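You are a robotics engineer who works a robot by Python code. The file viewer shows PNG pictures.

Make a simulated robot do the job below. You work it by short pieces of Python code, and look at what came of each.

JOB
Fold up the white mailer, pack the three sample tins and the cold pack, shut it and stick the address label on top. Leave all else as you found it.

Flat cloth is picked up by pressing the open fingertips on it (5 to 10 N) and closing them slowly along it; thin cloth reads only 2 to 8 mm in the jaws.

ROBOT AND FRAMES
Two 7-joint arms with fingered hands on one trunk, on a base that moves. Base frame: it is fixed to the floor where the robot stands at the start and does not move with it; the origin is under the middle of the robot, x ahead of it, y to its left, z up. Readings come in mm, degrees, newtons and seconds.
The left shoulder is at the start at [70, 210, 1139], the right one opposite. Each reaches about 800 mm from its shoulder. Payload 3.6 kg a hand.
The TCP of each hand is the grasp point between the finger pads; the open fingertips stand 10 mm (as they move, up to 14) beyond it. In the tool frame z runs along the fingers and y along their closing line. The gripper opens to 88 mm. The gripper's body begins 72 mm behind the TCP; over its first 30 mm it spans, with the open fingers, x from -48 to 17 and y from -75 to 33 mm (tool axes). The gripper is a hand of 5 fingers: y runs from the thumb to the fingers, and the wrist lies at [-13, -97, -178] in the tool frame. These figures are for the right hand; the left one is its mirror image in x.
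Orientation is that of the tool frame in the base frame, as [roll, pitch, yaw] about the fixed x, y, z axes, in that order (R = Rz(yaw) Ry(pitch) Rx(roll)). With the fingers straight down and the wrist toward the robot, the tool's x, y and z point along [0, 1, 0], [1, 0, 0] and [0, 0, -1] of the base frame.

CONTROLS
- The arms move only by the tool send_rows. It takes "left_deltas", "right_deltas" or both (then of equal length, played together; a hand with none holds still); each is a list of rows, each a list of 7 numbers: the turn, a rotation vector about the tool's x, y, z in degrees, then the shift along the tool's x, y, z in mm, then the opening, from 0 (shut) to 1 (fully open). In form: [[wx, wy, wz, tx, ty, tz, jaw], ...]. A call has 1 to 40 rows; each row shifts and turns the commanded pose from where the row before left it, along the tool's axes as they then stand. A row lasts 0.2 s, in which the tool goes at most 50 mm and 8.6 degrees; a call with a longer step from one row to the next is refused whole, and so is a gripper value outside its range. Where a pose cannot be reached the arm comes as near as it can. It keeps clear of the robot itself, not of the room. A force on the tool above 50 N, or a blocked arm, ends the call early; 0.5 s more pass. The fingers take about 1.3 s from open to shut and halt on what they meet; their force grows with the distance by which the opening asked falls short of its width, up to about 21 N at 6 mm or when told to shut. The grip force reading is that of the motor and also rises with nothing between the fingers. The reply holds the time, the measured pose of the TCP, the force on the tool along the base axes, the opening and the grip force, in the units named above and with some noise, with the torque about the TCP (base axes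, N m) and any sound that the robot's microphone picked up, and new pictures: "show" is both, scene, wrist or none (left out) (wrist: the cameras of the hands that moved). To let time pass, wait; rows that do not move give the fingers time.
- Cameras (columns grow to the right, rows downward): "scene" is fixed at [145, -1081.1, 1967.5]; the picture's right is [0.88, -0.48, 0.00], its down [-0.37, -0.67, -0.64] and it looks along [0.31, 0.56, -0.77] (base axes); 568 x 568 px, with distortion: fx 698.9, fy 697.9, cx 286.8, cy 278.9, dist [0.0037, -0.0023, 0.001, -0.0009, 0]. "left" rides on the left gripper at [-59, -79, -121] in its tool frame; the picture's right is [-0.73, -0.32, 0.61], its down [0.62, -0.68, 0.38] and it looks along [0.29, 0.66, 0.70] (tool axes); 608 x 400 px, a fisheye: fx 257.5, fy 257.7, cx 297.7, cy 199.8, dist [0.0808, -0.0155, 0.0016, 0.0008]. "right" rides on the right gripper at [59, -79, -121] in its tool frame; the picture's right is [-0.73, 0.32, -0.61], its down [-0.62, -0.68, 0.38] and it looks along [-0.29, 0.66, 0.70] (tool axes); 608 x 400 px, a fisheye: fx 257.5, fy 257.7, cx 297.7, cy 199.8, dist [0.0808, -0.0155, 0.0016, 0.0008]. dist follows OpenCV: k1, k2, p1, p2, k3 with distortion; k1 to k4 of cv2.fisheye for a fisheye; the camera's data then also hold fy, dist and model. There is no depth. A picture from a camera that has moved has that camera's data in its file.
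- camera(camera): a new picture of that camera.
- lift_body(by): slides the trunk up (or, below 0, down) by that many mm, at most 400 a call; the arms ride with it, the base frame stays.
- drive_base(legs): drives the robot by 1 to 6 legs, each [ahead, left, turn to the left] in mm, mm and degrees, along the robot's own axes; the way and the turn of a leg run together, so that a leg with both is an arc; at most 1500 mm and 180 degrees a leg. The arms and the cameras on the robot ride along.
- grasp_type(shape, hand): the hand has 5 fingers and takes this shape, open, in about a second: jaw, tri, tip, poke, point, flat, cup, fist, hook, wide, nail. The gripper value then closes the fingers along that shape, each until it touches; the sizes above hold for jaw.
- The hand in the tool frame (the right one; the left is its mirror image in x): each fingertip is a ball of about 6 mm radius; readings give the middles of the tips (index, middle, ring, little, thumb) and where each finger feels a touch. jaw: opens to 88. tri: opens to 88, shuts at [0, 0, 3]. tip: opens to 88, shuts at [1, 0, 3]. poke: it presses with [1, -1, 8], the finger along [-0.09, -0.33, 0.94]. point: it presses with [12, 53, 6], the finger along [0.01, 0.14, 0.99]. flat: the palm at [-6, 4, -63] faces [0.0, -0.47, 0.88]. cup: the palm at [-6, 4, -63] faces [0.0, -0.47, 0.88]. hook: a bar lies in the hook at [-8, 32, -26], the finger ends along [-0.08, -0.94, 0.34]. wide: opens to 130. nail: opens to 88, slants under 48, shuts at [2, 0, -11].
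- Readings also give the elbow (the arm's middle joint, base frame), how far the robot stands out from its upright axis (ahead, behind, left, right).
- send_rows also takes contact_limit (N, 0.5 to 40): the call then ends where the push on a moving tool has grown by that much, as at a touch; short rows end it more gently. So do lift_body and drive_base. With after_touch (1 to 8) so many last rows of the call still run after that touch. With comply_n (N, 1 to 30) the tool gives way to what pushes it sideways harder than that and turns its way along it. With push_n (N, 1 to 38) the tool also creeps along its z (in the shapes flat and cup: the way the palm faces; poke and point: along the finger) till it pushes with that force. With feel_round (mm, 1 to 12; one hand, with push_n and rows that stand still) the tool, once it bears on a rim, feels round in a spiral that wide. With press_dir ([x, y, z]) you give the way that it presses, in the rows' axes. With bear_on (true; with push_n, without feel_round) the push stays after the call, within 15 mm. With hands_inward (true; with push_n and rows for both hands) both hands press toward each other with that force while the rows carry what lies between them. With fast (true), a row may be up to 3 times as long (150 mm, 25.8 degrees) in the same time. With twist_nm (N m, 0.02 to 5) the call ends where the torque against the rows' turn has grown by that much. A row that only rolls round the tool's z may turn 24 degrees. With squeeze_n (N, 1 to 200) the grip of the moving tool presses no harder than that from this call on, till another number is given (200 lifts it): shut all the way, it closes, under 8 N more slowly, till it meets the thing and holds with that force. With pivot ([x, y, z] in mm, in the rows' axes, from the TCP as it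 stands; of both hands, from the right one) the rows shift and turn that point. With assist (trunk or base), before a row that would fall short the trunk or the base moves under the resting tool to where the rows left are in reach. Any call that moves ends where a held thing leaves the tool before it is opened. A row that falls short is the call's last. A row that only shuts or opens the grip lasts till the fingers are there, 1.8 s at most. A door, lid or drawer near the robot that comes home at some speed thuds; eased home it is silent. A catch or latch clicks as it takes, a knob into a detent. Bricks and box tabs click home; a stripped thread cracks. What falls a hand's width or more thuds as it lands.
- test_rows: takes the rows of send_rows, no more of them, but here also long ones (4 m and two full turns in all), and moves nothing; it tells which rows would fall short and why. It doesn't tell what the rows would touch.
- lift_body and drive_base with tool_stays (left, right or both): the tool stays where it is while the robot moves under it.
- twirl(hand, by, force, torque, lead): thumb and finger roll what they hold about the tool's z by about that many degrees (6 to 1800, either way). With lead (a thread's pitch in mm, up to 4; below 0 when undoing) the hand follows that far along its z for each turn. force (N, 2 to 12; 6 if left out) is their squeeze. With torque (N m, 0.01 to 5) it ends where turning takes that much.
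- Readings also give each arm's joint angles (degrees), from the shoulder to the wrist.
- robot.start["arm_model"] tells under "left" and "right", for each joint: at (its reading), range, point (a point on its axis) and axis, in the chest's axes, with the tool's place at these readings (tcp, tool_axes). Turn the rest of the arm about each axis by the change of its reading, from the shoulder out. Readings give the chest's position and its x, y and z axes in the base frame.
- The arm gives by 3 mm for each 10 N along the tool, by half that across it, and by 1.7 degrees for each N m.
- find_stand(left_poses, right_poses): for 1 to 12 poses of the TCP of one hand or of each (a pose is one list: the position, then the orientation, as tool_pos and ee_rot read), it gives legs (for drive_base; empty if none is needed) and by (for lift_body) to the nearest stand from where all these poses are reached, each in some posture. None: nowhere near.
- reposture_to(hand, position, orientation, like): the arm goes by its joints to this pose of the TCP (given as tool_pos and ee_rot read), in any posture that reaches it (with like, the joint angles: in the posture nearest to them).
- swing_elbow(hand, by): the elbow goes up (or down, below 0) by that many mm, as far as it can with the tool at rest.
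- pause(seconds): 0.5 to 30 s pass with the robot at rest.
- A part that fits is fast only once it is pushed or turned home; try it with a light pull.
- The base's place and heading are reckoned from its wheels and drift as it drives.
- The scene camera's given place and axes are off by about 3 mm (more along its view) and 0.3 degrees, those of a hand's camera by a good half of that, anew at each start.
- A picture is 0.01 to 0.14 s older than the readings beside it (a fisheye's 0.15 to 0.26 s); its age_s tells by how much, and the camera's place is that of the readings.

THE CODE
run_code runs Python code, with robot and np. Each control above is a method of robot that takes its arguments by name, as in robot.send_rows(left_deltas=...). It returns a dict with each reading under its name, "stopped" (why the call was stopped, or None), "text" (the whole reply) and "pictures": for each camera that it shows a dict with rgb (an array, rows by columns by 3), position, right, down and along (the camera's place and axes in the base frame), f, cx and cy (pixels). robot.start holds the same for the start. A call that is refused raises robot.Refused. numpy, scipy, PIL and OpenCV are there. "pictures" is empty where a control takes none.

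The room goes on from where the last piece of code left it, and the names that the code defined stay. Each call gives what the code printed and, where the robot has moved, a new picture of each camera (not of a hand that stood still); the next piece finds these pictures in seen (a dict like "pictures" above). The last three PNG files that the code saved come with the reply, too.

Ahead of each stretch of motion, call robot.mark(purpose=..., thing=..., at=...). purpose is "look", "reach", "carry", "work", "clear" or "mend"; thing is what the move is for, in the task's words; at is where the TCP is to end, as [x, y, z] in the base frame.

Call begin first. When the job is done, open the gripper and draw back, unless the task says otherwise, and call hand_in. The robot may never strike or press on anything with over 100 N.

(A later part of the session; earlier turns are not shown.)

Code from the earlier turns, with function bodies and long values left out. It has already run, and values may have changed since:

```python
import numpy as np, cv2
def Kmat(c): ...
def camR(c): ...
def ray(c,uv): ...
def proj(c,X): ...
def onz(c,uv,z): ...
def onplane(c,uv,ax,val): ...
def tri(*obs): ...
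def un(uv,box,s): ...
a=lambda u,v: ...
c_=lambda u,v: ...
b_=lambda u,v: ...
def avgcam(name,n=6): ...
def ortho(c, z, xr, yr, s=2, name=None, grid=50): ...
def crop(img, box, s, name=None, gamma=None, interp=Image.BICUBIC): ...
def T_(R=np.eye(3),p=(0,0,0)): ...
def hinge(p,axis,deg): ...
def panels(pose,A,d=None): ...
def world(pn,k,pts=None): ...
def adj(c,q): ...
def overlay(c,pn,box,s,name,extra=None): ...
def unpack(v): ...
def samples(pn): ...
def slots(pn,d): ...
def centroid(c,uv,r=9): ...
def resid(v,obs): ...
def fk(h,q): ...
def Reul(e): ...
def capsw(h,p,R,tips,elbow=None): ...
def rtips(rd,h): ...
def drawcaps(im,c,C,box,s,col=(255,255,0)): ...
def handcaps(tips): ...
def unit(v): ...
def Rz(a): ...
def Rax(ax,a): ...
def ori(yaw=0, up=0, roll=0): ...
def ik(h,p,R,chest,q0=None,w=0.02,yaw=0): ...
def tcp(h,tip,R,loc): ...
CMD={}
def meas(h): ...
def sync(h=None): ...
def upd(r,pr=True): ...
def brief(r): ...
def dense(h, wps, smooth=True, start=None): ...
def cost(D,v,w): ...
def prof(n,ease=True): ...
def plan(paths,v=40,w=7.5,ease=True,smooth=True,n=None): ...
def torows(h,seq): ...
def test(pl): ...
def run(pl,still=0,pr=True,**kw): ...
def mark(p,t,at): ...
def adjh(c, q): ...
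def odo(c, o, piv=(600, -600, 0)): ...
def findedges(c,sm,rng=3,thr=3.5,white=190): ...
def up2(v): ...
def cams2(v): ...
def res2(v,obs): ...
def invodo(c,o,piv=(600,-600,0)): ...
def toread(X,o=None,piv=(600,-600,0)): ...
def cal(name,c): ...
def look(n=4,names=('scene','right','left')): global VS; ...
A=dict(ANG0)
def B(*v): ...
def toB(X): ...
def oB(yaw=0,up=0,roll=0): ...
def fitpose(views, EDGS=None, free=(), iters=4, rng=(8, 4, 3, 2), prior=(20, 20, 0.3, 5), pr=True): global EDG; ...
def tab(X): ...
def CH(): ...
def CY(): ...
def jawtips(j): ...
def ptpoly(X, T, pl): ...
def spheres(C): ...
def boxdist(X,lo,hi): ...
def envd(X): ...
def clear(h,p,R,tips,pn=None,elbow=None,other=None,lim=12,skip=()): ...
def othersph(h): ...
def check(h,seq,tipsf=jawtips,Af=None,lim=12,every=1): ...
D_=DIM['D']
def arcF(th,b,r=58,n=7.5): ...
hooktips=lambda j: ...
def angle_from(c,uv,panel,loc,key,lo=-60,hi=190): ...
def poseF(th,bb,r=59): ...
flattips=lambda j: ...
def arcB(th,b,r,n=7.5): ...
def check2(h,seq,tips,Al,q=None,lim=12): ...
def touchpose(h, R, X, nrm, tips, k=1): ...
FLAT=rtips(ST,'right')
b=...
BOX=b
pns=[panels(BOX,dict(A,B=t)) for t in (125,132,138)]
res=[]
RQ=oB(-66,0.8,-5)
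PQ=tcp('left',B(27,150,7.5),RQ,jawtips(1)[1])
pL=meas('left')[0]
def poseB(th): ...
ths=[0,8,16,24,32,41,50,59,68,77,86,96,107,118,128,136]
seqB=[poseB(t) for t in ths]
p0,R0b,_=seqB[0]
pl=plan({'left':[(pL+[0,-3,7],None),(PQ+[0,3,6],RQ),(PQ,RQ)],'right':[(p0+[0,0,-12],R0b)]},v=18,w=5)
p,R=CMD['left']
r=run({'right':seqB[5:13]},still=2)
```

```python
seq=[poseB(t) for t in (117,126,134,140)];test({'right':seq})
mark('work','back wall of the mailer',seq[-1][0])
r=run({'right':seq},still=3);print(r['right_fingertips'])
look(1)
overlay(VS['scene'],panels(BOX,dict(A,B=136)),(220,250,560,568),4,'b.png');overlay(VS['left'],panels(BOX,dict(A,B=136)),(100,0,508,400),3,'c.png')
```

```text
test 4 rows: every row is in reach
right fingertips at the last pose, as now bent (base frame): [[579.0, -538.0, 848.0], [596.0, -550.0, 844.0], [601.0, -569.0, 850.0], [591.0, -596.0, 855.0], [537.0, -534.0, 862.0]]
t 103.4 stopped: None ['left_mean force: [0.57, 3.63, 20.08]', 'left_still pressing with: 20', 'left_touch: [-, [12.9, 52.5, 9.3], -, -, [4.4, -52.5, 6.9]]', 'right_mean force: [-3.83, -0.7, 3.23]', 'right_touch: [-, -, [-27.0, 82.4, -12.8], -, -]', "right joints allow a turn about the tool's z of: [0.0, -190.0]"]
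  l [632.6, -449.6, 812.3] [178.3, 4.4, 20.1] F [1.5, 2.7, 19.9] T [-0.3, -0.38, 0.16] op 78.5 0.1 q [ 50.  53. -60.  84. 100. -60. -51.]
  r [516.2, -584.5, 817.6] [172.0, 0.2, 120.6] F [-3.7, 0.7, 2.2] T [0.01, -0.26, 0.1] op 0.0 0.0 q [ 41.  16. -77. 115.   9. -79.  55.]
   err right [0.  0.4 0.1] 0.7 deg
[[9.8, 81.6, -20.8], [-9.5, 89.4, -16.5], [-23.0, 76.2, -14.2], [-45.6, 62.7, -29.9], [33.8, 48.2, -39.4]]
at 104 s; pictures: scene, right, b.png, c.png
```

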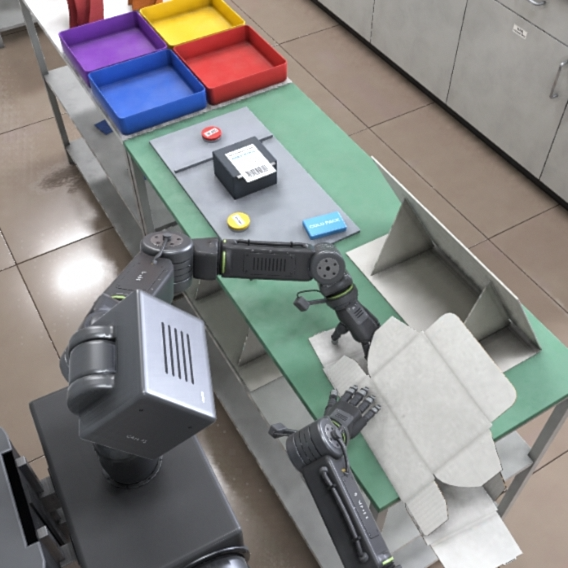

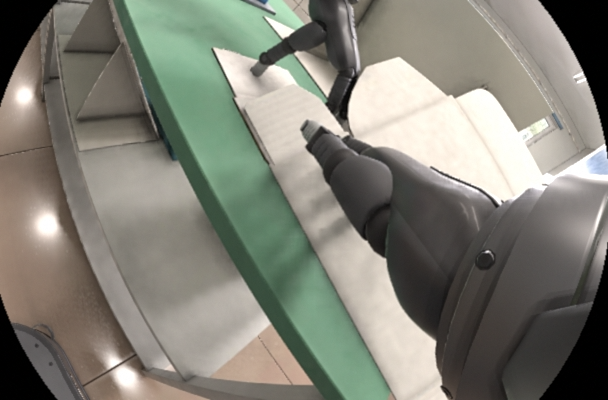

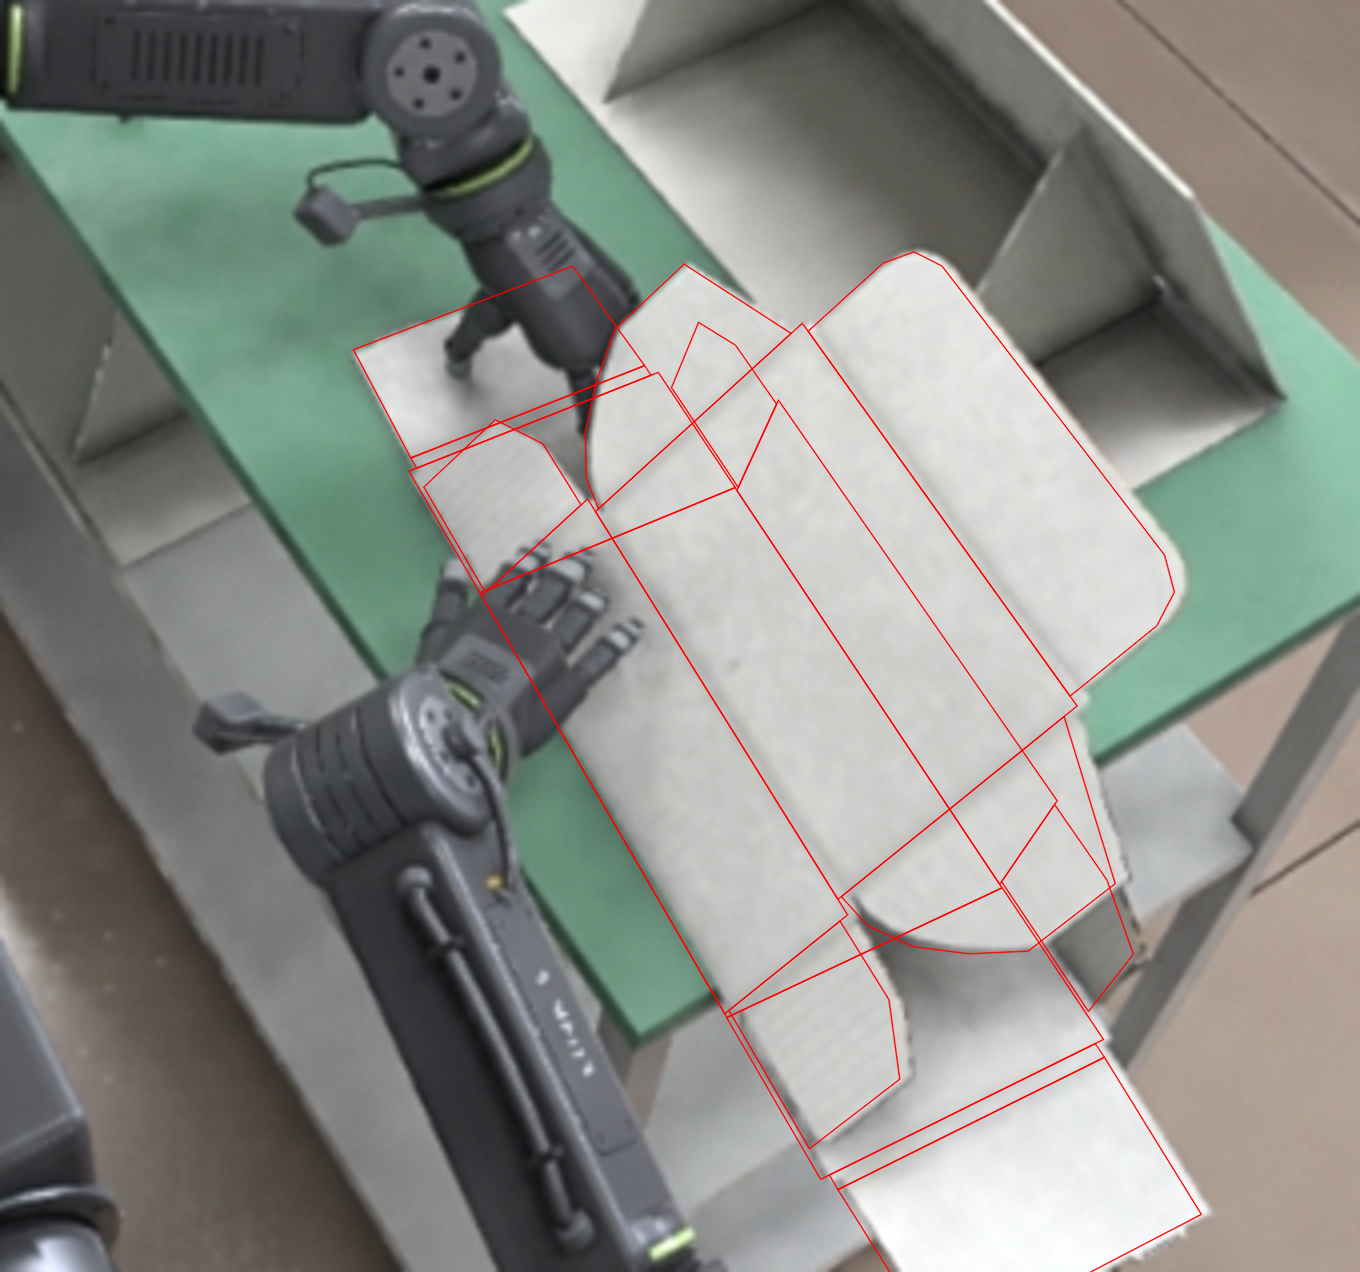

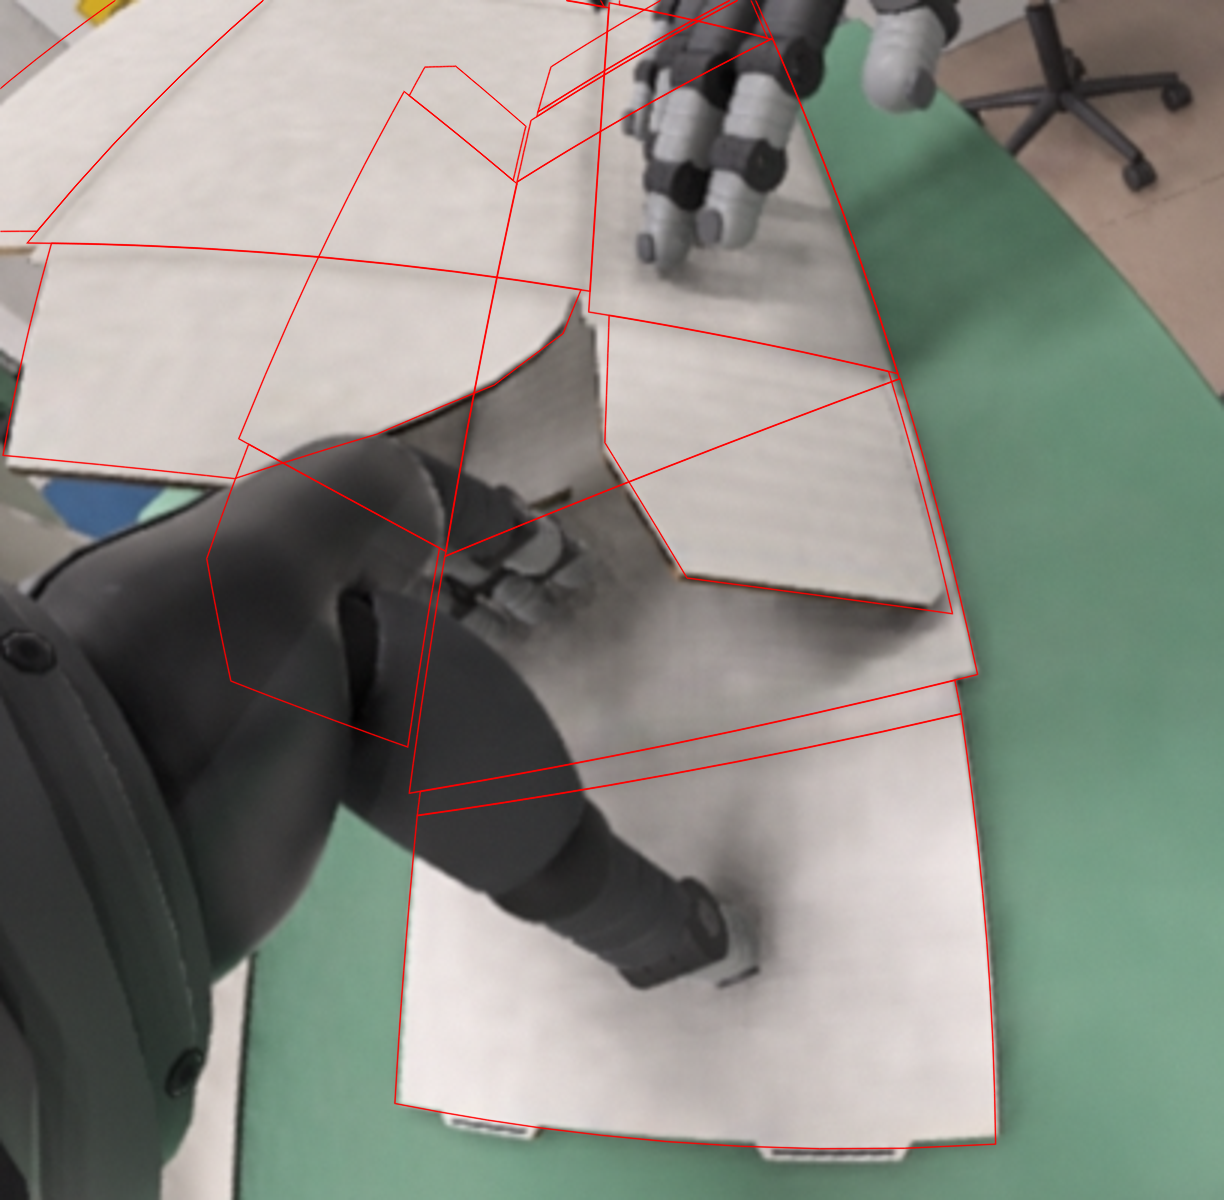

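```python
r=run({'right':[poseB(144)]},still=3,pr=False);print(r.get('right_mean force'),r.get('right_touch'),r.get('left_touch'))
for i in range(3):
    r=upd(robot.pause(seconds=1.5),False);print(r['time_s'],r.get('right_mean force'))
l1=cal('left',avgcam('left',1))
def poseB2(th):
    R=oB(np.interp(th,[60,138],[44,34]),np.interp(th,[60,138],[30,8]))
    t=np.radians(th);nrm=Rz(BOX[3])@np.array([np.sin(t),0,np.cos(t)])
    return (touchpose('right',R,arcB(th,np.interp(th,[62,80],[70,88]),57),nrm,FLAT),R,1.0)
mark('clear','back wall of the mailer',poseB2(64)[0])
r=run({'right':[poseB2(t) for t in (137,126,113,100,88,76,64)]},still=2)
look(3)
overlay(VS['scene'],panels(BOX,dict(A,B=78)),(220,250,560,568),4,'b.png');overlay(VS['left'],panels(BOX,dict(A,B=78)),(200,0,608,400),3,'c.png');overlay(l1,panels(BOX,dict(A,B=140)),(100,0,508,400),3,'a.png')
```

```text
[-3.71, -0.55, 4.72] [None, [-10.8, 91.3, -12.8], [-29.7, 87.0, -19.1], None, None] [None, [12.7, 52.6, 8.8], None, None, [3.6, -52.3, 5.7]]
108.5 [-4.37, 0.36, 4.98]
110.1 [-4.15, 0.8, 4.99]
111.6 [-4.2, 0.94, 5.18]
t 113.7 stopped: None ['left_mean force: [1.18, 1.98, 18.23]', 'left_still pressing with: 20', 'left_touch: [-, [13.1, 53.4, 8.2], -, -, [3.9, -51.8, 7.5]]', 'right_mean force: [0.16, 0.22, 0.25]', "right joints allow a turn about the tool's z of: [70.0, -150.0]"]
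  l [632.6, -449.5, 812.2] [178.3, 4.4, 20.0] F [1.3, 2.4, 19.1] T [-0.25, -0.32, 0.04] op 77.7 0.0 q [ 50.  53. -60.  84. 100. -60. -51.]
  r [458.2, -598.6, 789.9] [151.5, 0.2, 129.6] F [0.1, 1.1, 0.4] T [0.02, -0.01, 0.04] op 0.0 0.1 q [ 29.  29. -87. 123. -25. -56.  65.]
   err right [-0.9 -0.7 -0.7] 0.5 deg
at 114 s; pictures: scene, right, b.png, c.png, a.png
```

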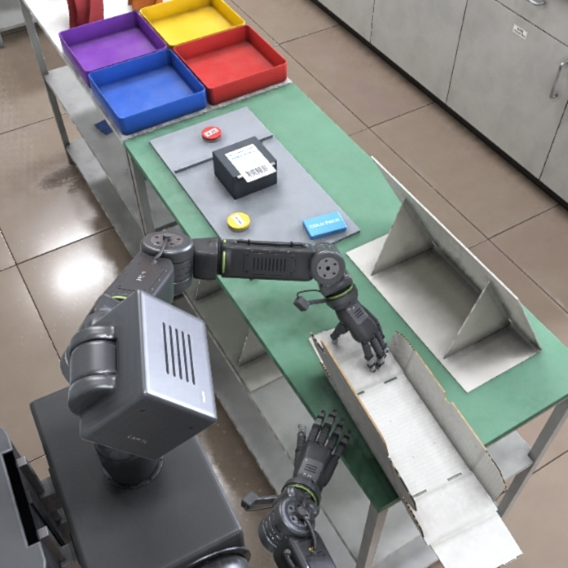

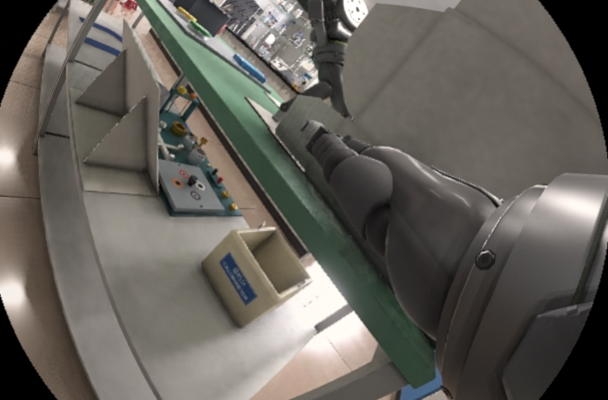

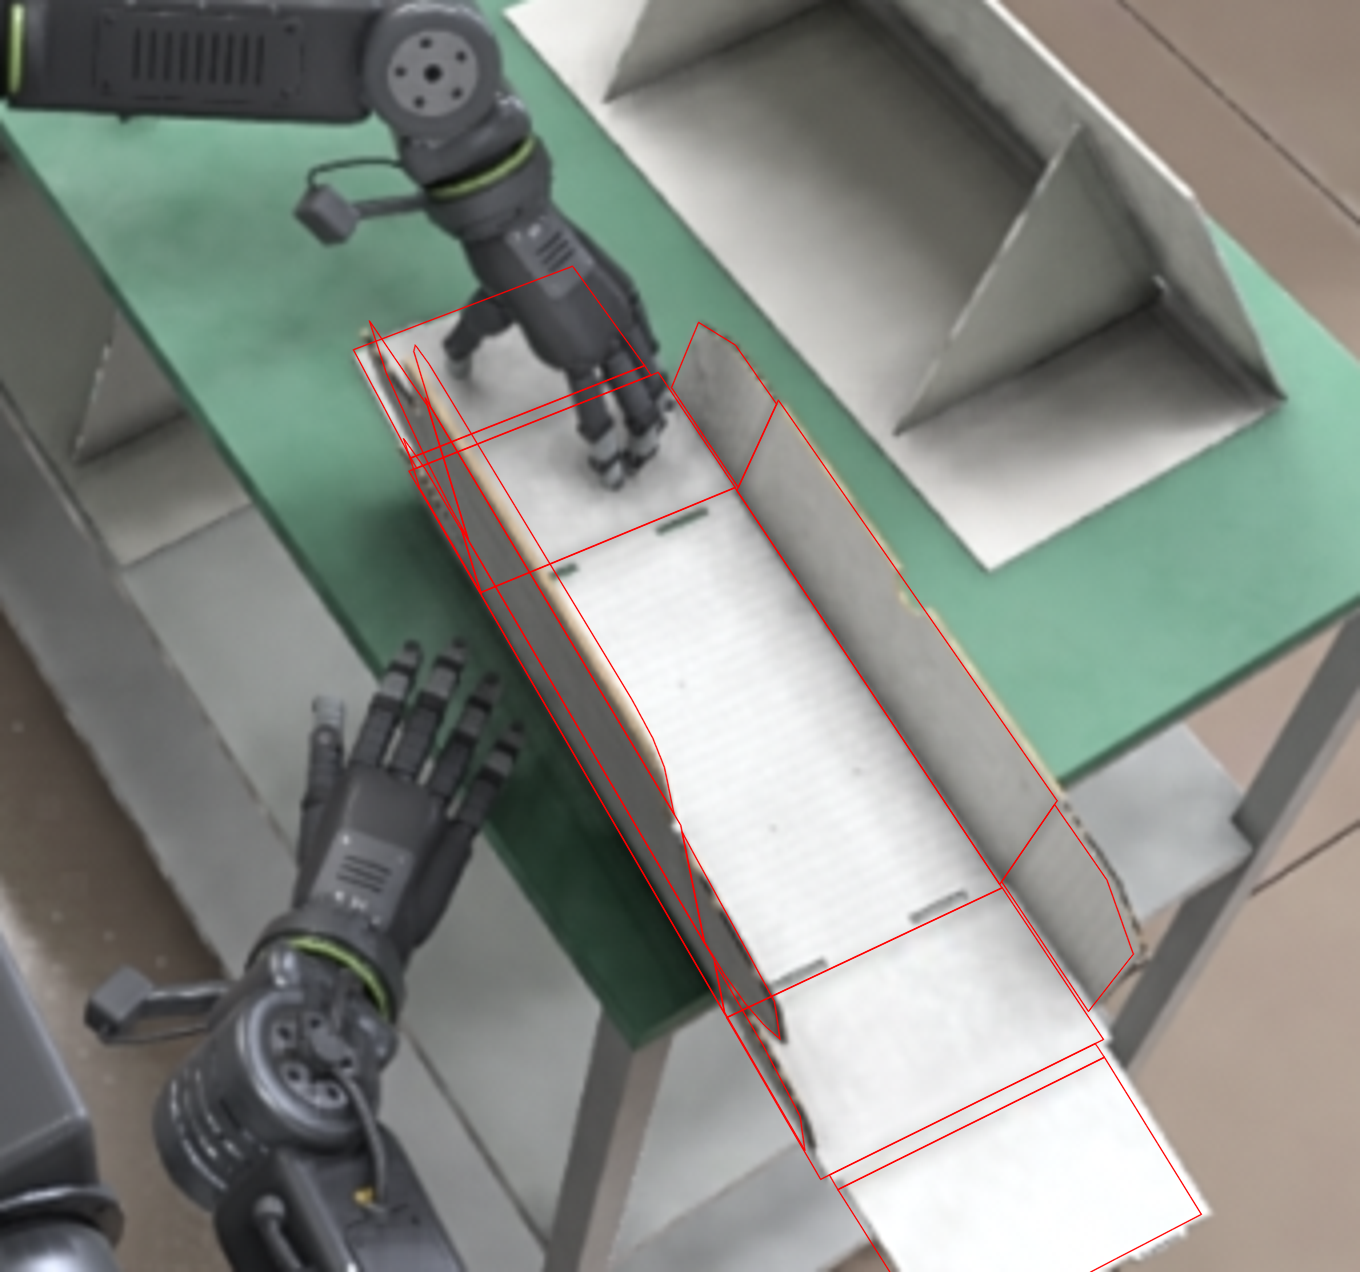

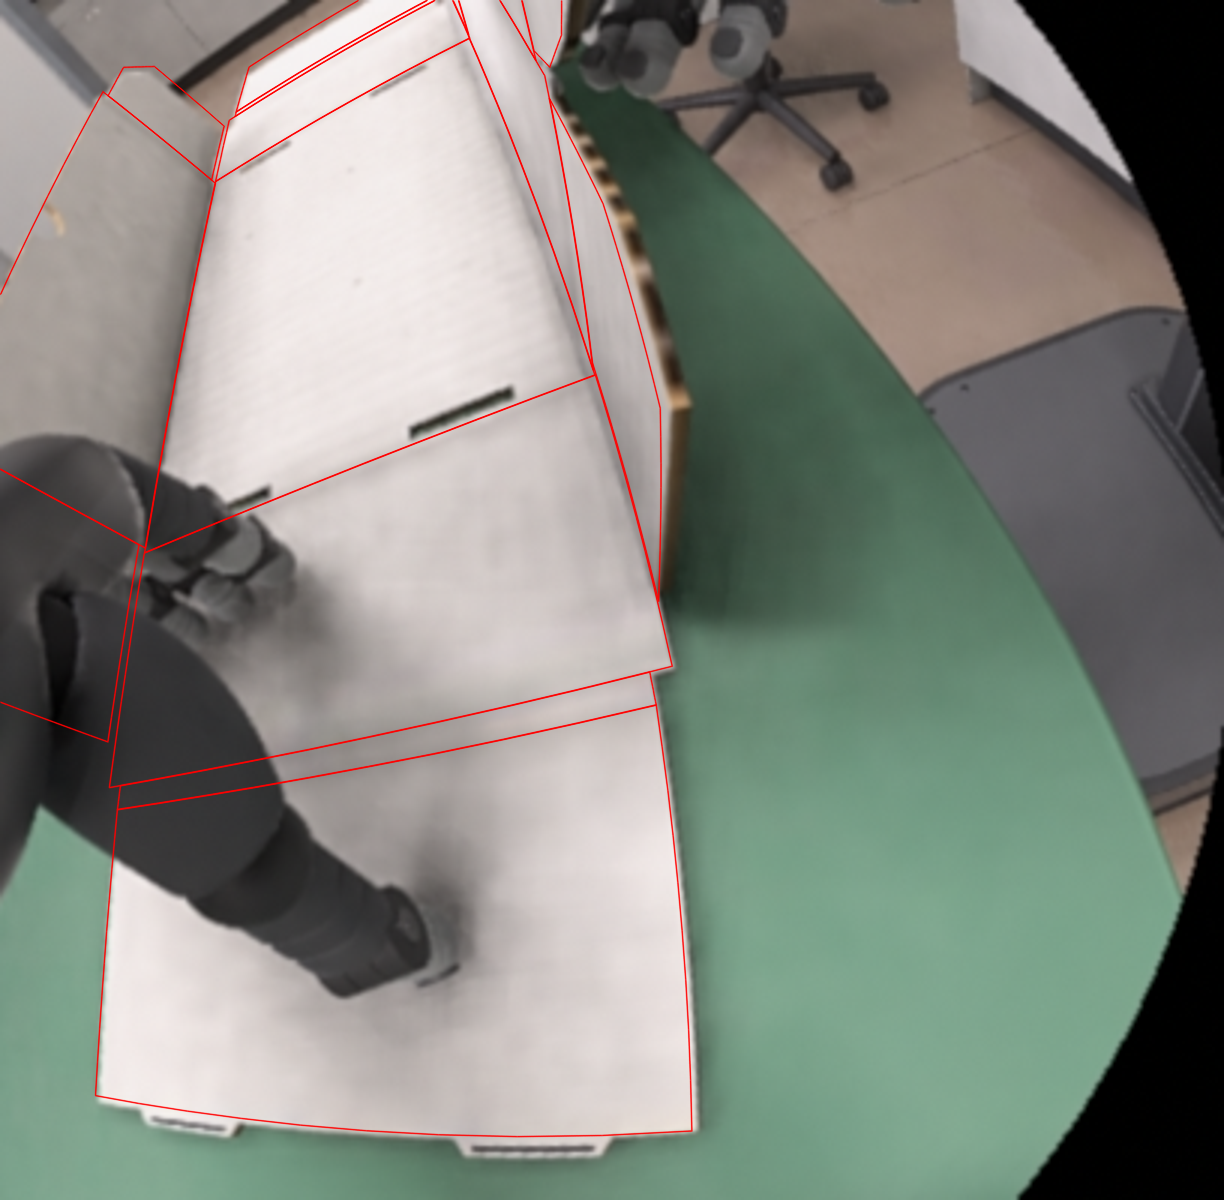

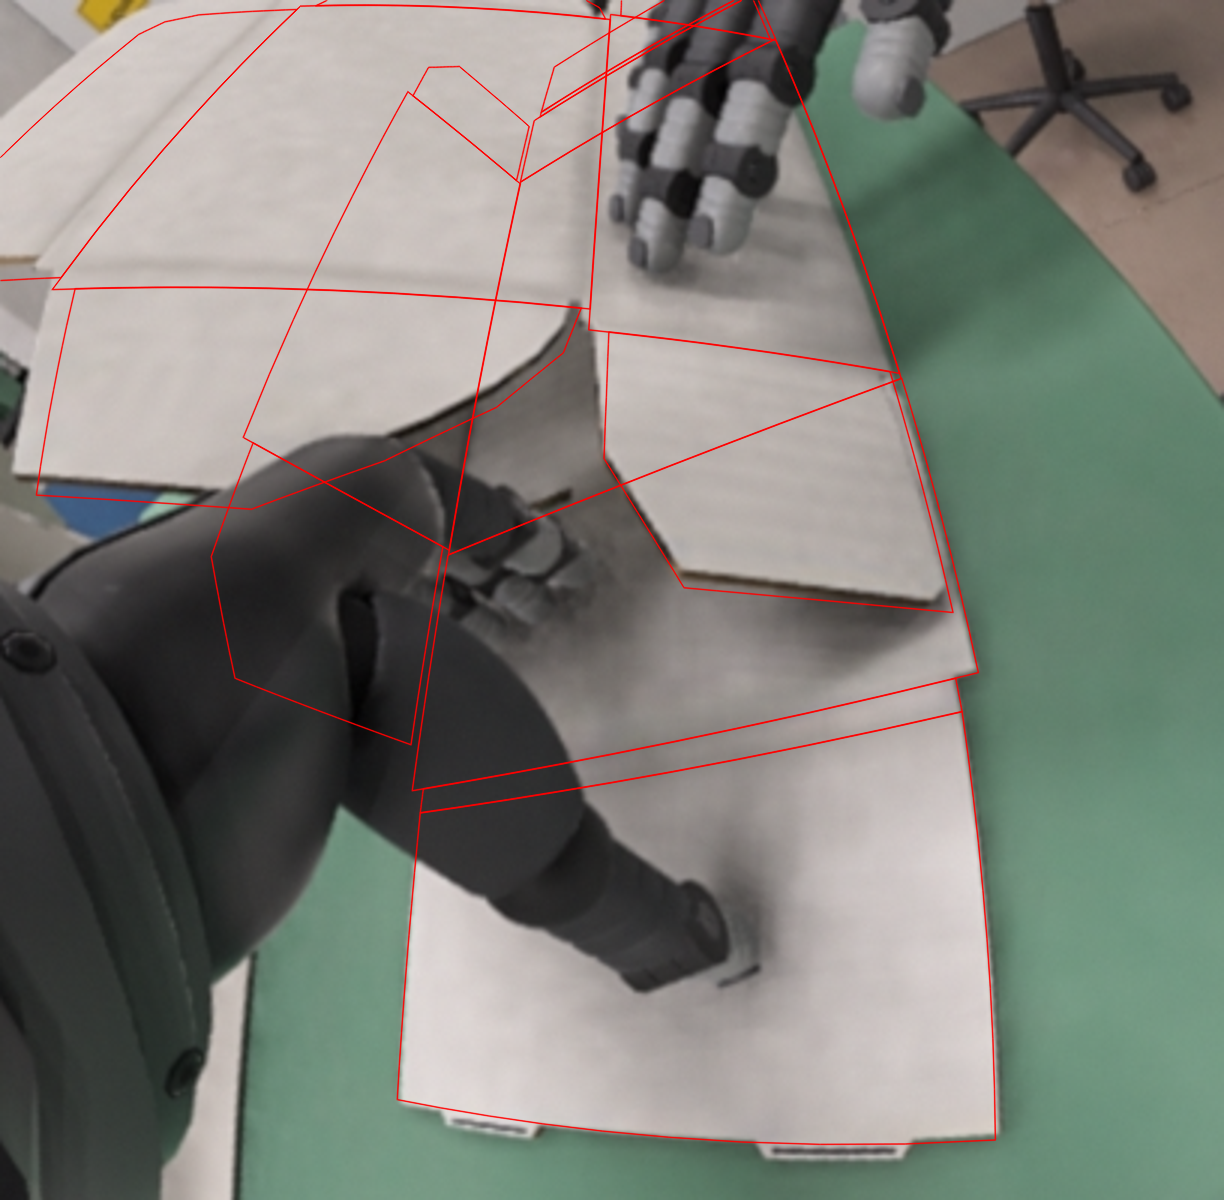

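```python
A.update(B=76.5,lid=1.5,F=80)
BOX[:2]+=[0.8,-0.3];BOX[3]=-3.8
def contactpose(h,R,tips,k,pn,key,loc,gap=0.5,side=-1):
    # fingertip k over the panel point loc on the outer (-1) or inner (+1) face; slide along the normal till the hand just touches
    T,pl=pn[key];nrm=T[:3,2]*side;X=(T@np.r_[loc,-0.75,1])[:3]+nrm*40
    tp=tips*[1 if h=='right' else -1,1,1];p=X-R@tp[k];Xs,rr,nm=spheres(capsw(h,p,R,tips));s=0
    for it in range(25):
        dd=(ptpoly(Xs-nrm*s,T,pl)-rr).min()-gap
        if dd<0.05: break
        s+=dd
        if s>34: s=33;break
    return p-nrm*s
def earpose(h,key,phi,tips=None,r=48,v=24):
    tips=FLAT if tips is None else tips
    g=1 if key[-1]=='L' else -1;f=1 if key[1]=='F' else -1
    yw=np.interp(phi,[0,90,148],[100,78,52]) if f==1 else np.interp(phi,[0,90,148],[45,82,100])
    R=oB(-g*yw,14)
    pn=panels(BOX,dict(A,**{key:phi}));rr=np.interp(phi,[0,90,148],[r-4,r-6,r] if f==1 else [r,r-4,r+6])
    return (contactpose(h,R,tips,1,pn,key,(f*(D_+v),g*(112+rr))),R,1.0)
phs=[0,18,36,54,72,90,108,124,138,148]
sB=[earpose('right','eBR',t) for t in phs];sF=[earpose('right','eFR',t) for t in phs]
q=check2('right',sB,flattips,[{'eBR':t} for t in phs],lim=10)
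q=check2('right',sF,flattips,[{'eFR':t,'eBR':78} for t in phs],q,lim=10)
for s_ in (sB,sF): print([tuple(np.round(toB(p+R@FLAT[1])).astype(int).tolist()) for p,R,j in s_])
```

```text
0 {'eBR': 0} [-155. -212.  -18.] q [ 38.  76. -87. 134.  -2. -27.  61.] e0 m10 ['eBR-t2 1']
1 {'eBR': 18} [-129. -220.  -14.] q [ 53.  76. -97. 128.  18. -17.  42.] e0 m16 ['eBR-t2 1']
2 {'eBR': 36} [-104. -221.  -10.] q [  83.   70. -126.  122.   36.   -6.   29.] e0 m21 ['eBR-t2 1']
3 {'eBR': 54} [ -84. -218.   -7.] q [ 100.   60. -144.  115.   30.    5.   39.] e0 m3 ['eBR-t1 0']
4 {'eBR': 72} [ -67. -210.   -5.] q [ 102.   53. -146.  108.   17.   14.   53.] e0 m1 ['eBR-t1 0']
5 {'eBR': 90} [ -53. -200.   -4.] q [  99.   50. -142.  101.    3.   22.   64.] e0 m5 ['eBR-t1 0']
6 {'eBR': 108} [ -42. -187.   -3.] q [  95.   48. -135.   96.   -8.   28.   72.] e0 m12 ['eBR-t1 0']
7 {'eBR': 124} [ -35. -175.   -3.] q [  90.   46. -128.   92.  -17.   34.   77.] e0 m19 ['eBR-t0 0']
8 {'eBR': 138} [ -31. -165.   -4.] q [  86.   44. -122.   88.  -23.   39.   80.] e0 m25 ['eBR-t0 0']
9 {'eBR': 148} [ -29. -157.   -5.] q [  83.   43. -117.   85.  -27.   43.   82.] e0 m30 ['eBR-t0 0']
0 {'eFR': 0, 'eBR': 78} [ 104. -238.  -18.] q [  74.   18. -126.   16.   -4.   81.   62.] e10 m0 ['eFR-t0 1']
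1 {'eFR': 18, 'eBR': 78} [  81. -243.  -15.] q [  78.   30. -120.   38.  -11.   70.   67.] e0 m11 ['eFR-t0 0']
2 {'eFR': 36, 'eBR': 78} [  56. -240.  -12.] q [  80.   40. -116.   58.  -17.   57.   73.] e0 m24 ['eFR-t0 0']
3 {'eFR': 54, 'eBR': 78} [  35. -230.  -10.] q [  80.   46. -114.   72.  -23.   47.   80.] e0 m33 ['eFR-t0 1']
4 {'eFR': 72, 'eBR': 78} [  18. -214.   -8.] q [  80.   50. -113.   82.  -28.   38.   88.] e0 m34 ['eFR-t0 1']
5 {'eFR': 90, 'eBR': 78} [   7. -198.   -7.] q [  80.   51. -113.   88.  -32.   30.   95.] e0 m34 ['eFR-t1 1']
6 {'eFR': 108, 'eBR': 78} [  -6. -180.   -6.] q [  84.   52. -119.   98.  -37.   15.  107.] e0 m28 ['eFR-t1 0', 'eBR-t4 1']
7 {'eFR': 124, 'eBR': 78} [ -13. -162.   -7.] q [  91.   48. -130.  104.  -32.    1.  111.] e0 m17 ['eFR-t1 1', 'eBR-t4 -8']
8 {'eFR': 138, 'eBR': 78} [ -15. -146.   -8.] q [  94.   44. -135.  107.  -20.  -10.  106.] e0 m12 ['eFR-t1 1', 'eBR-t4 -7']
9 {'eFR': 148, 'eBR': 78} [ -15. -135.   -9.] q [  92.   43. -133.  109.  -10.  -16.  100.] e0 m14 ['eFR-t1 0', 'eBR-t4 -8']
[(-91, -160, 20), (-72, -161, 24), (-56, -155, 28), (-44, -145, 31), (-36, -133, 33), (-33, -120, 34), (-30, -105, 34), (-30, -93, 34), (-32, -82, 34), (-35, -74, 33)]
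[(99, -156, 19), (81, -160, 22), (63, -158, 26), (48, -148, 28), (37, -134, 30), (33, -120, 31), (31, -106, 31), (32, -93, 31), (37, -82, 30), (42, -76, 29)]
at 114 s; pictures: none, as the robot has not moved
```

```python
def earposeF(h,key,phi,tips=None):
    tips=FLAT if tips is None else tips;g=1 if key[-1]=='L' else -1
    R=oB(-g*np.interp(phi,[0,90,150],[88,78,60]),np.interp(phi,[0,90,150],[4,-16,-26]))
    pn=panels(BOX,dict(A,**{key:phi}));rr=np.interp(phi,[0,90,150],[52,46,50]);v=np.interp(phi,[0,90,150],[26,32,38])
    return (contactpose(h,R,tips,1,pn,key,(D_+v,g*(112+rr))),R,1.0)
sF=[earposeF('right','eFR',t) for t in phs]
q=check2('right',sF,flattips,[{'eFR':t,'eBR':78} for t in phs],[70,45,-85,85,110,-55,-55],lim=12)
print([tuple(np.round(toB(p+R@FLAT[1])).astype(int).tolist()) for p,R,j in sF])
Rh=oB(-88,0.8);PH=B(-3,55,9.5)
pL=meas('left')[0];CMD['left']=(pL+[0,0,-5.5],CMD['left'][1]);sync('right')
st0=sB[0][0]+Rz(BOX[3])@np.array([-9,0,0.])
pl=plan({'left':[(pL+[0,-4,14],None),(B(0,150,32),oB(-76,0.8)),(PH+[0,8,12],Rh),(PH,Rh)],'right':[(st0+[-14,0,0],sB[0][1]),(st0,sB[0][1])]},v=30,w=6)
check2('left',pl['left'],jawtips,None,lim=15);check2('right',pl['right'],flattips,None,lim=15)
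r=test({'right':pl['right']+sB})
```

```text
0 {'eFR': 0, 'eBR': 78} [  91. -251.   -2.] q [ 67.  37. -80.  52. 120. -66. -84.] e0 m15 ['eFR-f0 1']
1 {'eFR': 18, 'eBR': 78} [  67. -256.    9.] q [ 69.  44. -83.  67. 116. -61. -74.] e0 m20 ['eFR-t0 0']
2 {'eFR': 36, 'eBR': 78} [  45. -253.   20.] q [ 72.  48. -87.  78. 110. -58. -62.] e0 m23 ['eFR-t0 1']
3 {'eFR': 54, 'eBR': 78} [  25. -242.   30.] q [ 75.  50. -90.  87. 103. -57. -50.] e0 m24 ['eFR-t0 1']
4 {'eFR': 72, 'eBR': 78} [  10. -225.   40.] q [ 79.  49. -94.  93.  97. -58. -39.] e0 m23 ['eFR-t0 1']
5 {'eFR': 90, 'eBR': 78} [   3. -206.   48.] q [ 82.  46. -97.  95.  94. -59. -29.] e0 m22 ['eFR-t1 0', 'eBR-t4 10']
6 {'eFR': 108, 'eBR': 78} [  -6. -188.   55.] q [  86.   44. -100.   98.   90.  -60.  -16.] e0 m21 ['eFR-t1 0', 'eBR-t4 2']
7 {'eFR': 124, 'eBR': 78} [  -9. -171.   60.] q [  89.   40. -103.   98.   89.  -61.   -7.] e0 m20 ['eFR-t1 1']
8 {'eFR': 138, 'eBR': 78} [ -10. -157.   64.] q [  91.   36. -106.   97.   89.  -62.    0.] e0 m19 ['eFR-t2 0']
9 {'eFR': 148, 'eBR': 78} [ -10. -148.   67.] q [  93.   33. -108.   96.   90.  -62.    4.] e0 m19 ['F-t3 11', 'eFR-t2 0']
[(102, -164, 21), (82, -168, 25), (63, -164, 30), (46, -154, 34), (34, -137, 38), (30, -120, 40), (29, -105, 42), (32, -92, 43), (37, -82, 43), (41, -76, 44)]
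0  [ -1. 190.  10.] q [ 53.  53. -63.  84. 101. -60. -51.] e0 m21 ['table-t1 3', 'oL-t1 1', 'iL-t4 2']
1  [ -1. 187.  24.] q [ 56.  54. -66.  86. 102. -60. -49.] e0 m21 ['oL-t1 14', 'iL-t4 15']
2  [ -1. 177.  28.] q [ 58.  53. -69.  87. 103. -60. -51.] e0 m21 []
3  [ -0. 161.  31.] q [ 60.  52. -71.  88. 103. -59. -52.] e0 m22 []
4  [  0. 145.  32.] q [ 62.  51. -74.  89. 103. -58. -54.] e0 m23 []
5  [ -1. 126.  31.] q [ 63.  49. -76.  89. 103. -58. -54.] e0 m23 []
6  [ -2. 107.  30.] q [ 65.  47. -78.  88. 103. -57. -54.] e0 m24 ['dL-cam 14']
7  [-3. 88. 28.] q [ 66.  44. -80.  88. 103. -57. -54.] e0 m24 ['dL-cam 11']
8  [-4. 69. 24.] q [ 67.  41. -82.  87. 104. -57. -56.] e0 m24 ['oL-t4 15', 'dL-cam 13']
9  [-3. 58. 16.] q [ 67.  39. -83.  85. 104. -56. -57.] e0 m25 ['table-t4 8', 'base-t4 7', 'oL-t4 8', 'dL-cam 14']
10  [-3. 55. 10.] q [ 67.  39. -84.  85. 104. -55. -57.] e0 m26 ['table-t4 2', 'base-t4 1', 'oL-t4 5', 'dL-cam 13']
0  [-166.   21.  -13.] q [ 28.  31. -85. 124. -25. -55.  64.] e0 m20 ['B-t2 14']
1  [-169.   -1.  -14.] q [ 26.  35. -84. 127. -24. -53.  63.] e0 m17 []
2  [-171.  -29.  -14.] q [ 25.  41. -83. 130. -23. -51.  63.] e0 m14 []
3  [-174.  -58.  -15.] q [ 24.  47. -82. 133. -23. -48.  64.] e0 m11 []
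4  [-176.  -86.  -16.] q [ 23.  53. -81. 135. -22. -45.  65.] e0 m9 []
5  [-177. -115.  -16.] q [ 23.  59. -79. 136. -21. -41.  66.] e0 m8 []
6  [-178. -143.  -17.] q [ 22.  64. -78. 137. -20. -37.  67.] e0 m7 []
7  [-179. -172.  -17.] q [ 22.  70. -78. 138. -19. -33.  68.] e0 m6 []
8  [-179. -201.  -18.] q [ 23.  76. -78. 137. -15. -29.  67.] e0 m7 []
9  [-174. -213.  -18.] q [ 28.  77. -79. 137.  -5. -28.  61.] e0 m7 []
10  [-164. -212.  -18.] q [ 29.  76. -79. 136.  -2. -28.  58.] e0 m8 ['eBR-t2 9']
test 21 rows: every row is in reach
right fingertips at the last pose, as now bent (base frame): [[566.0, -723.0, 838.0], [584.0, -712.0, 836.0], [603.0, -720.0, 834.0], [624.0, -736.0, 842.0], [546.0, -762.0, 848.0]]
at 116 s; pictures: scene
```

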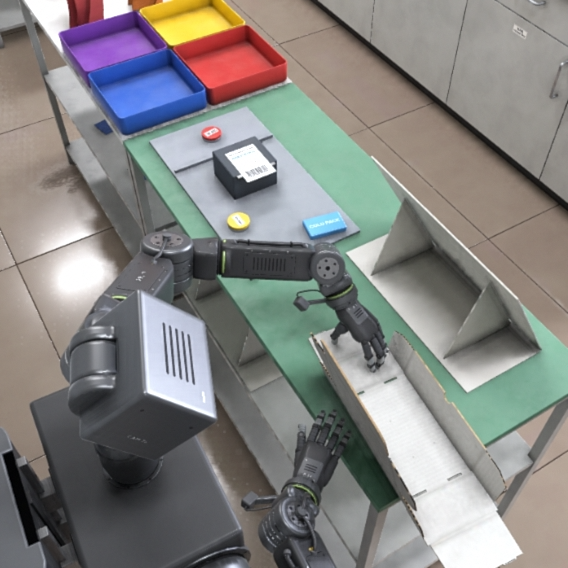

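```python
Rh=oB(-88,0.8,-5);PH=B(4,55,10)
pl=plan({'left':[(pL+[0,-4,14],None),(B(5,150,32),oB(-76,0.8,-5)),(PH+[0,8,12],Rh),(PH,Rh)],'right':[(st0+[-14,0,0],sB[0][1]),(st0,sB[0][1])]},v=30,w=6)
mark('reach','right back ear of the mailer',st0)
r=run(pl);p,R=CMD['left']
r=run({'left':[(p,R,1.0)]*5},push_n=18,bear_on=True);CMD['left']=(CMD['left'][0],Rh)
look(2)
EDB=[('iR',0,1,.1,.8),('iR',2,3,.1,.8),('iR',1,2,.44,.56),('oR',0,1,.2,.8)]
overlay(VS['scene'],panels(BOX,A),(220,250,560,568),4,'b.png');overlay(VS['left'],panels(BOX,A),(200,0,608,400),3,'c.png');overlay(VS['right'],panels(BOX,A),(0,0,420,400),3,'a.png')
```

```text
t 119.8 stopped: None ['left_touch: [-, [12.4, 50.8, 10.2], -, -, -]', "left joints allow a turn about the tool's z of: [40.0, -190.0]", "right joints allow a turn about the tool's z of: [50.0, -20.0]"]
  l [627.7, -586.2, 811.9] [178.3, 4.7, -2.0] F [0.6, 3.2, 8.8] T [-0.44, -0.08, 0.04] op 81.3 0.1 q [ 56.  34. -65.  78.  97. -69. -58.]
  r [447.3, -841.0, 784.3] [165.8, -0.2, 131.2] F [-0.3, 0.1, -0.5] T [0.01, -0.04, 0.01] op 0.0 0.1 q [ 36.  76. -87. 135.  -5. -28.  63.]
   err left [-1.1 -0.8 -1.1] 0.9 deg
   err right [ 3.9 -0.4 -0.6] 0.3 deg
t 121.1 stopped: None ['left_mean force: [-0.16, 4.92, 14.89]', 'left_still pressing with: 18', 'left_touch: [-, [13.3, 51.9, 9.3], -, -, [-0.2, -51.1, 6.0]]', 'right_mean force: [0.3, -0.04, 0.21]', "left joints allow a turn about the tool's z of: [40.0, -190.0]"]
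  l [628.8, -585.8, 811.1] [177.9, 4.3, -2.0] F [0.3, 6.7, 18.4] T [-0.76, -0.18, 0.06] op 80.2 0.1 q [ 56.  34. -65.  78.  97. -69. -58.]
  r [446.8, -840.7, 784.5] [165.8, -0.2, 131.2] F [1.2, 0.1, 0.1] T [0.0, 0.02, 0.03] op 0.0 0.1 q [ 36.  76. -87. 135.  -5. -28.  63.]
at 122 s; pictures: scene, right, left, b.png, c.png, a.png
```

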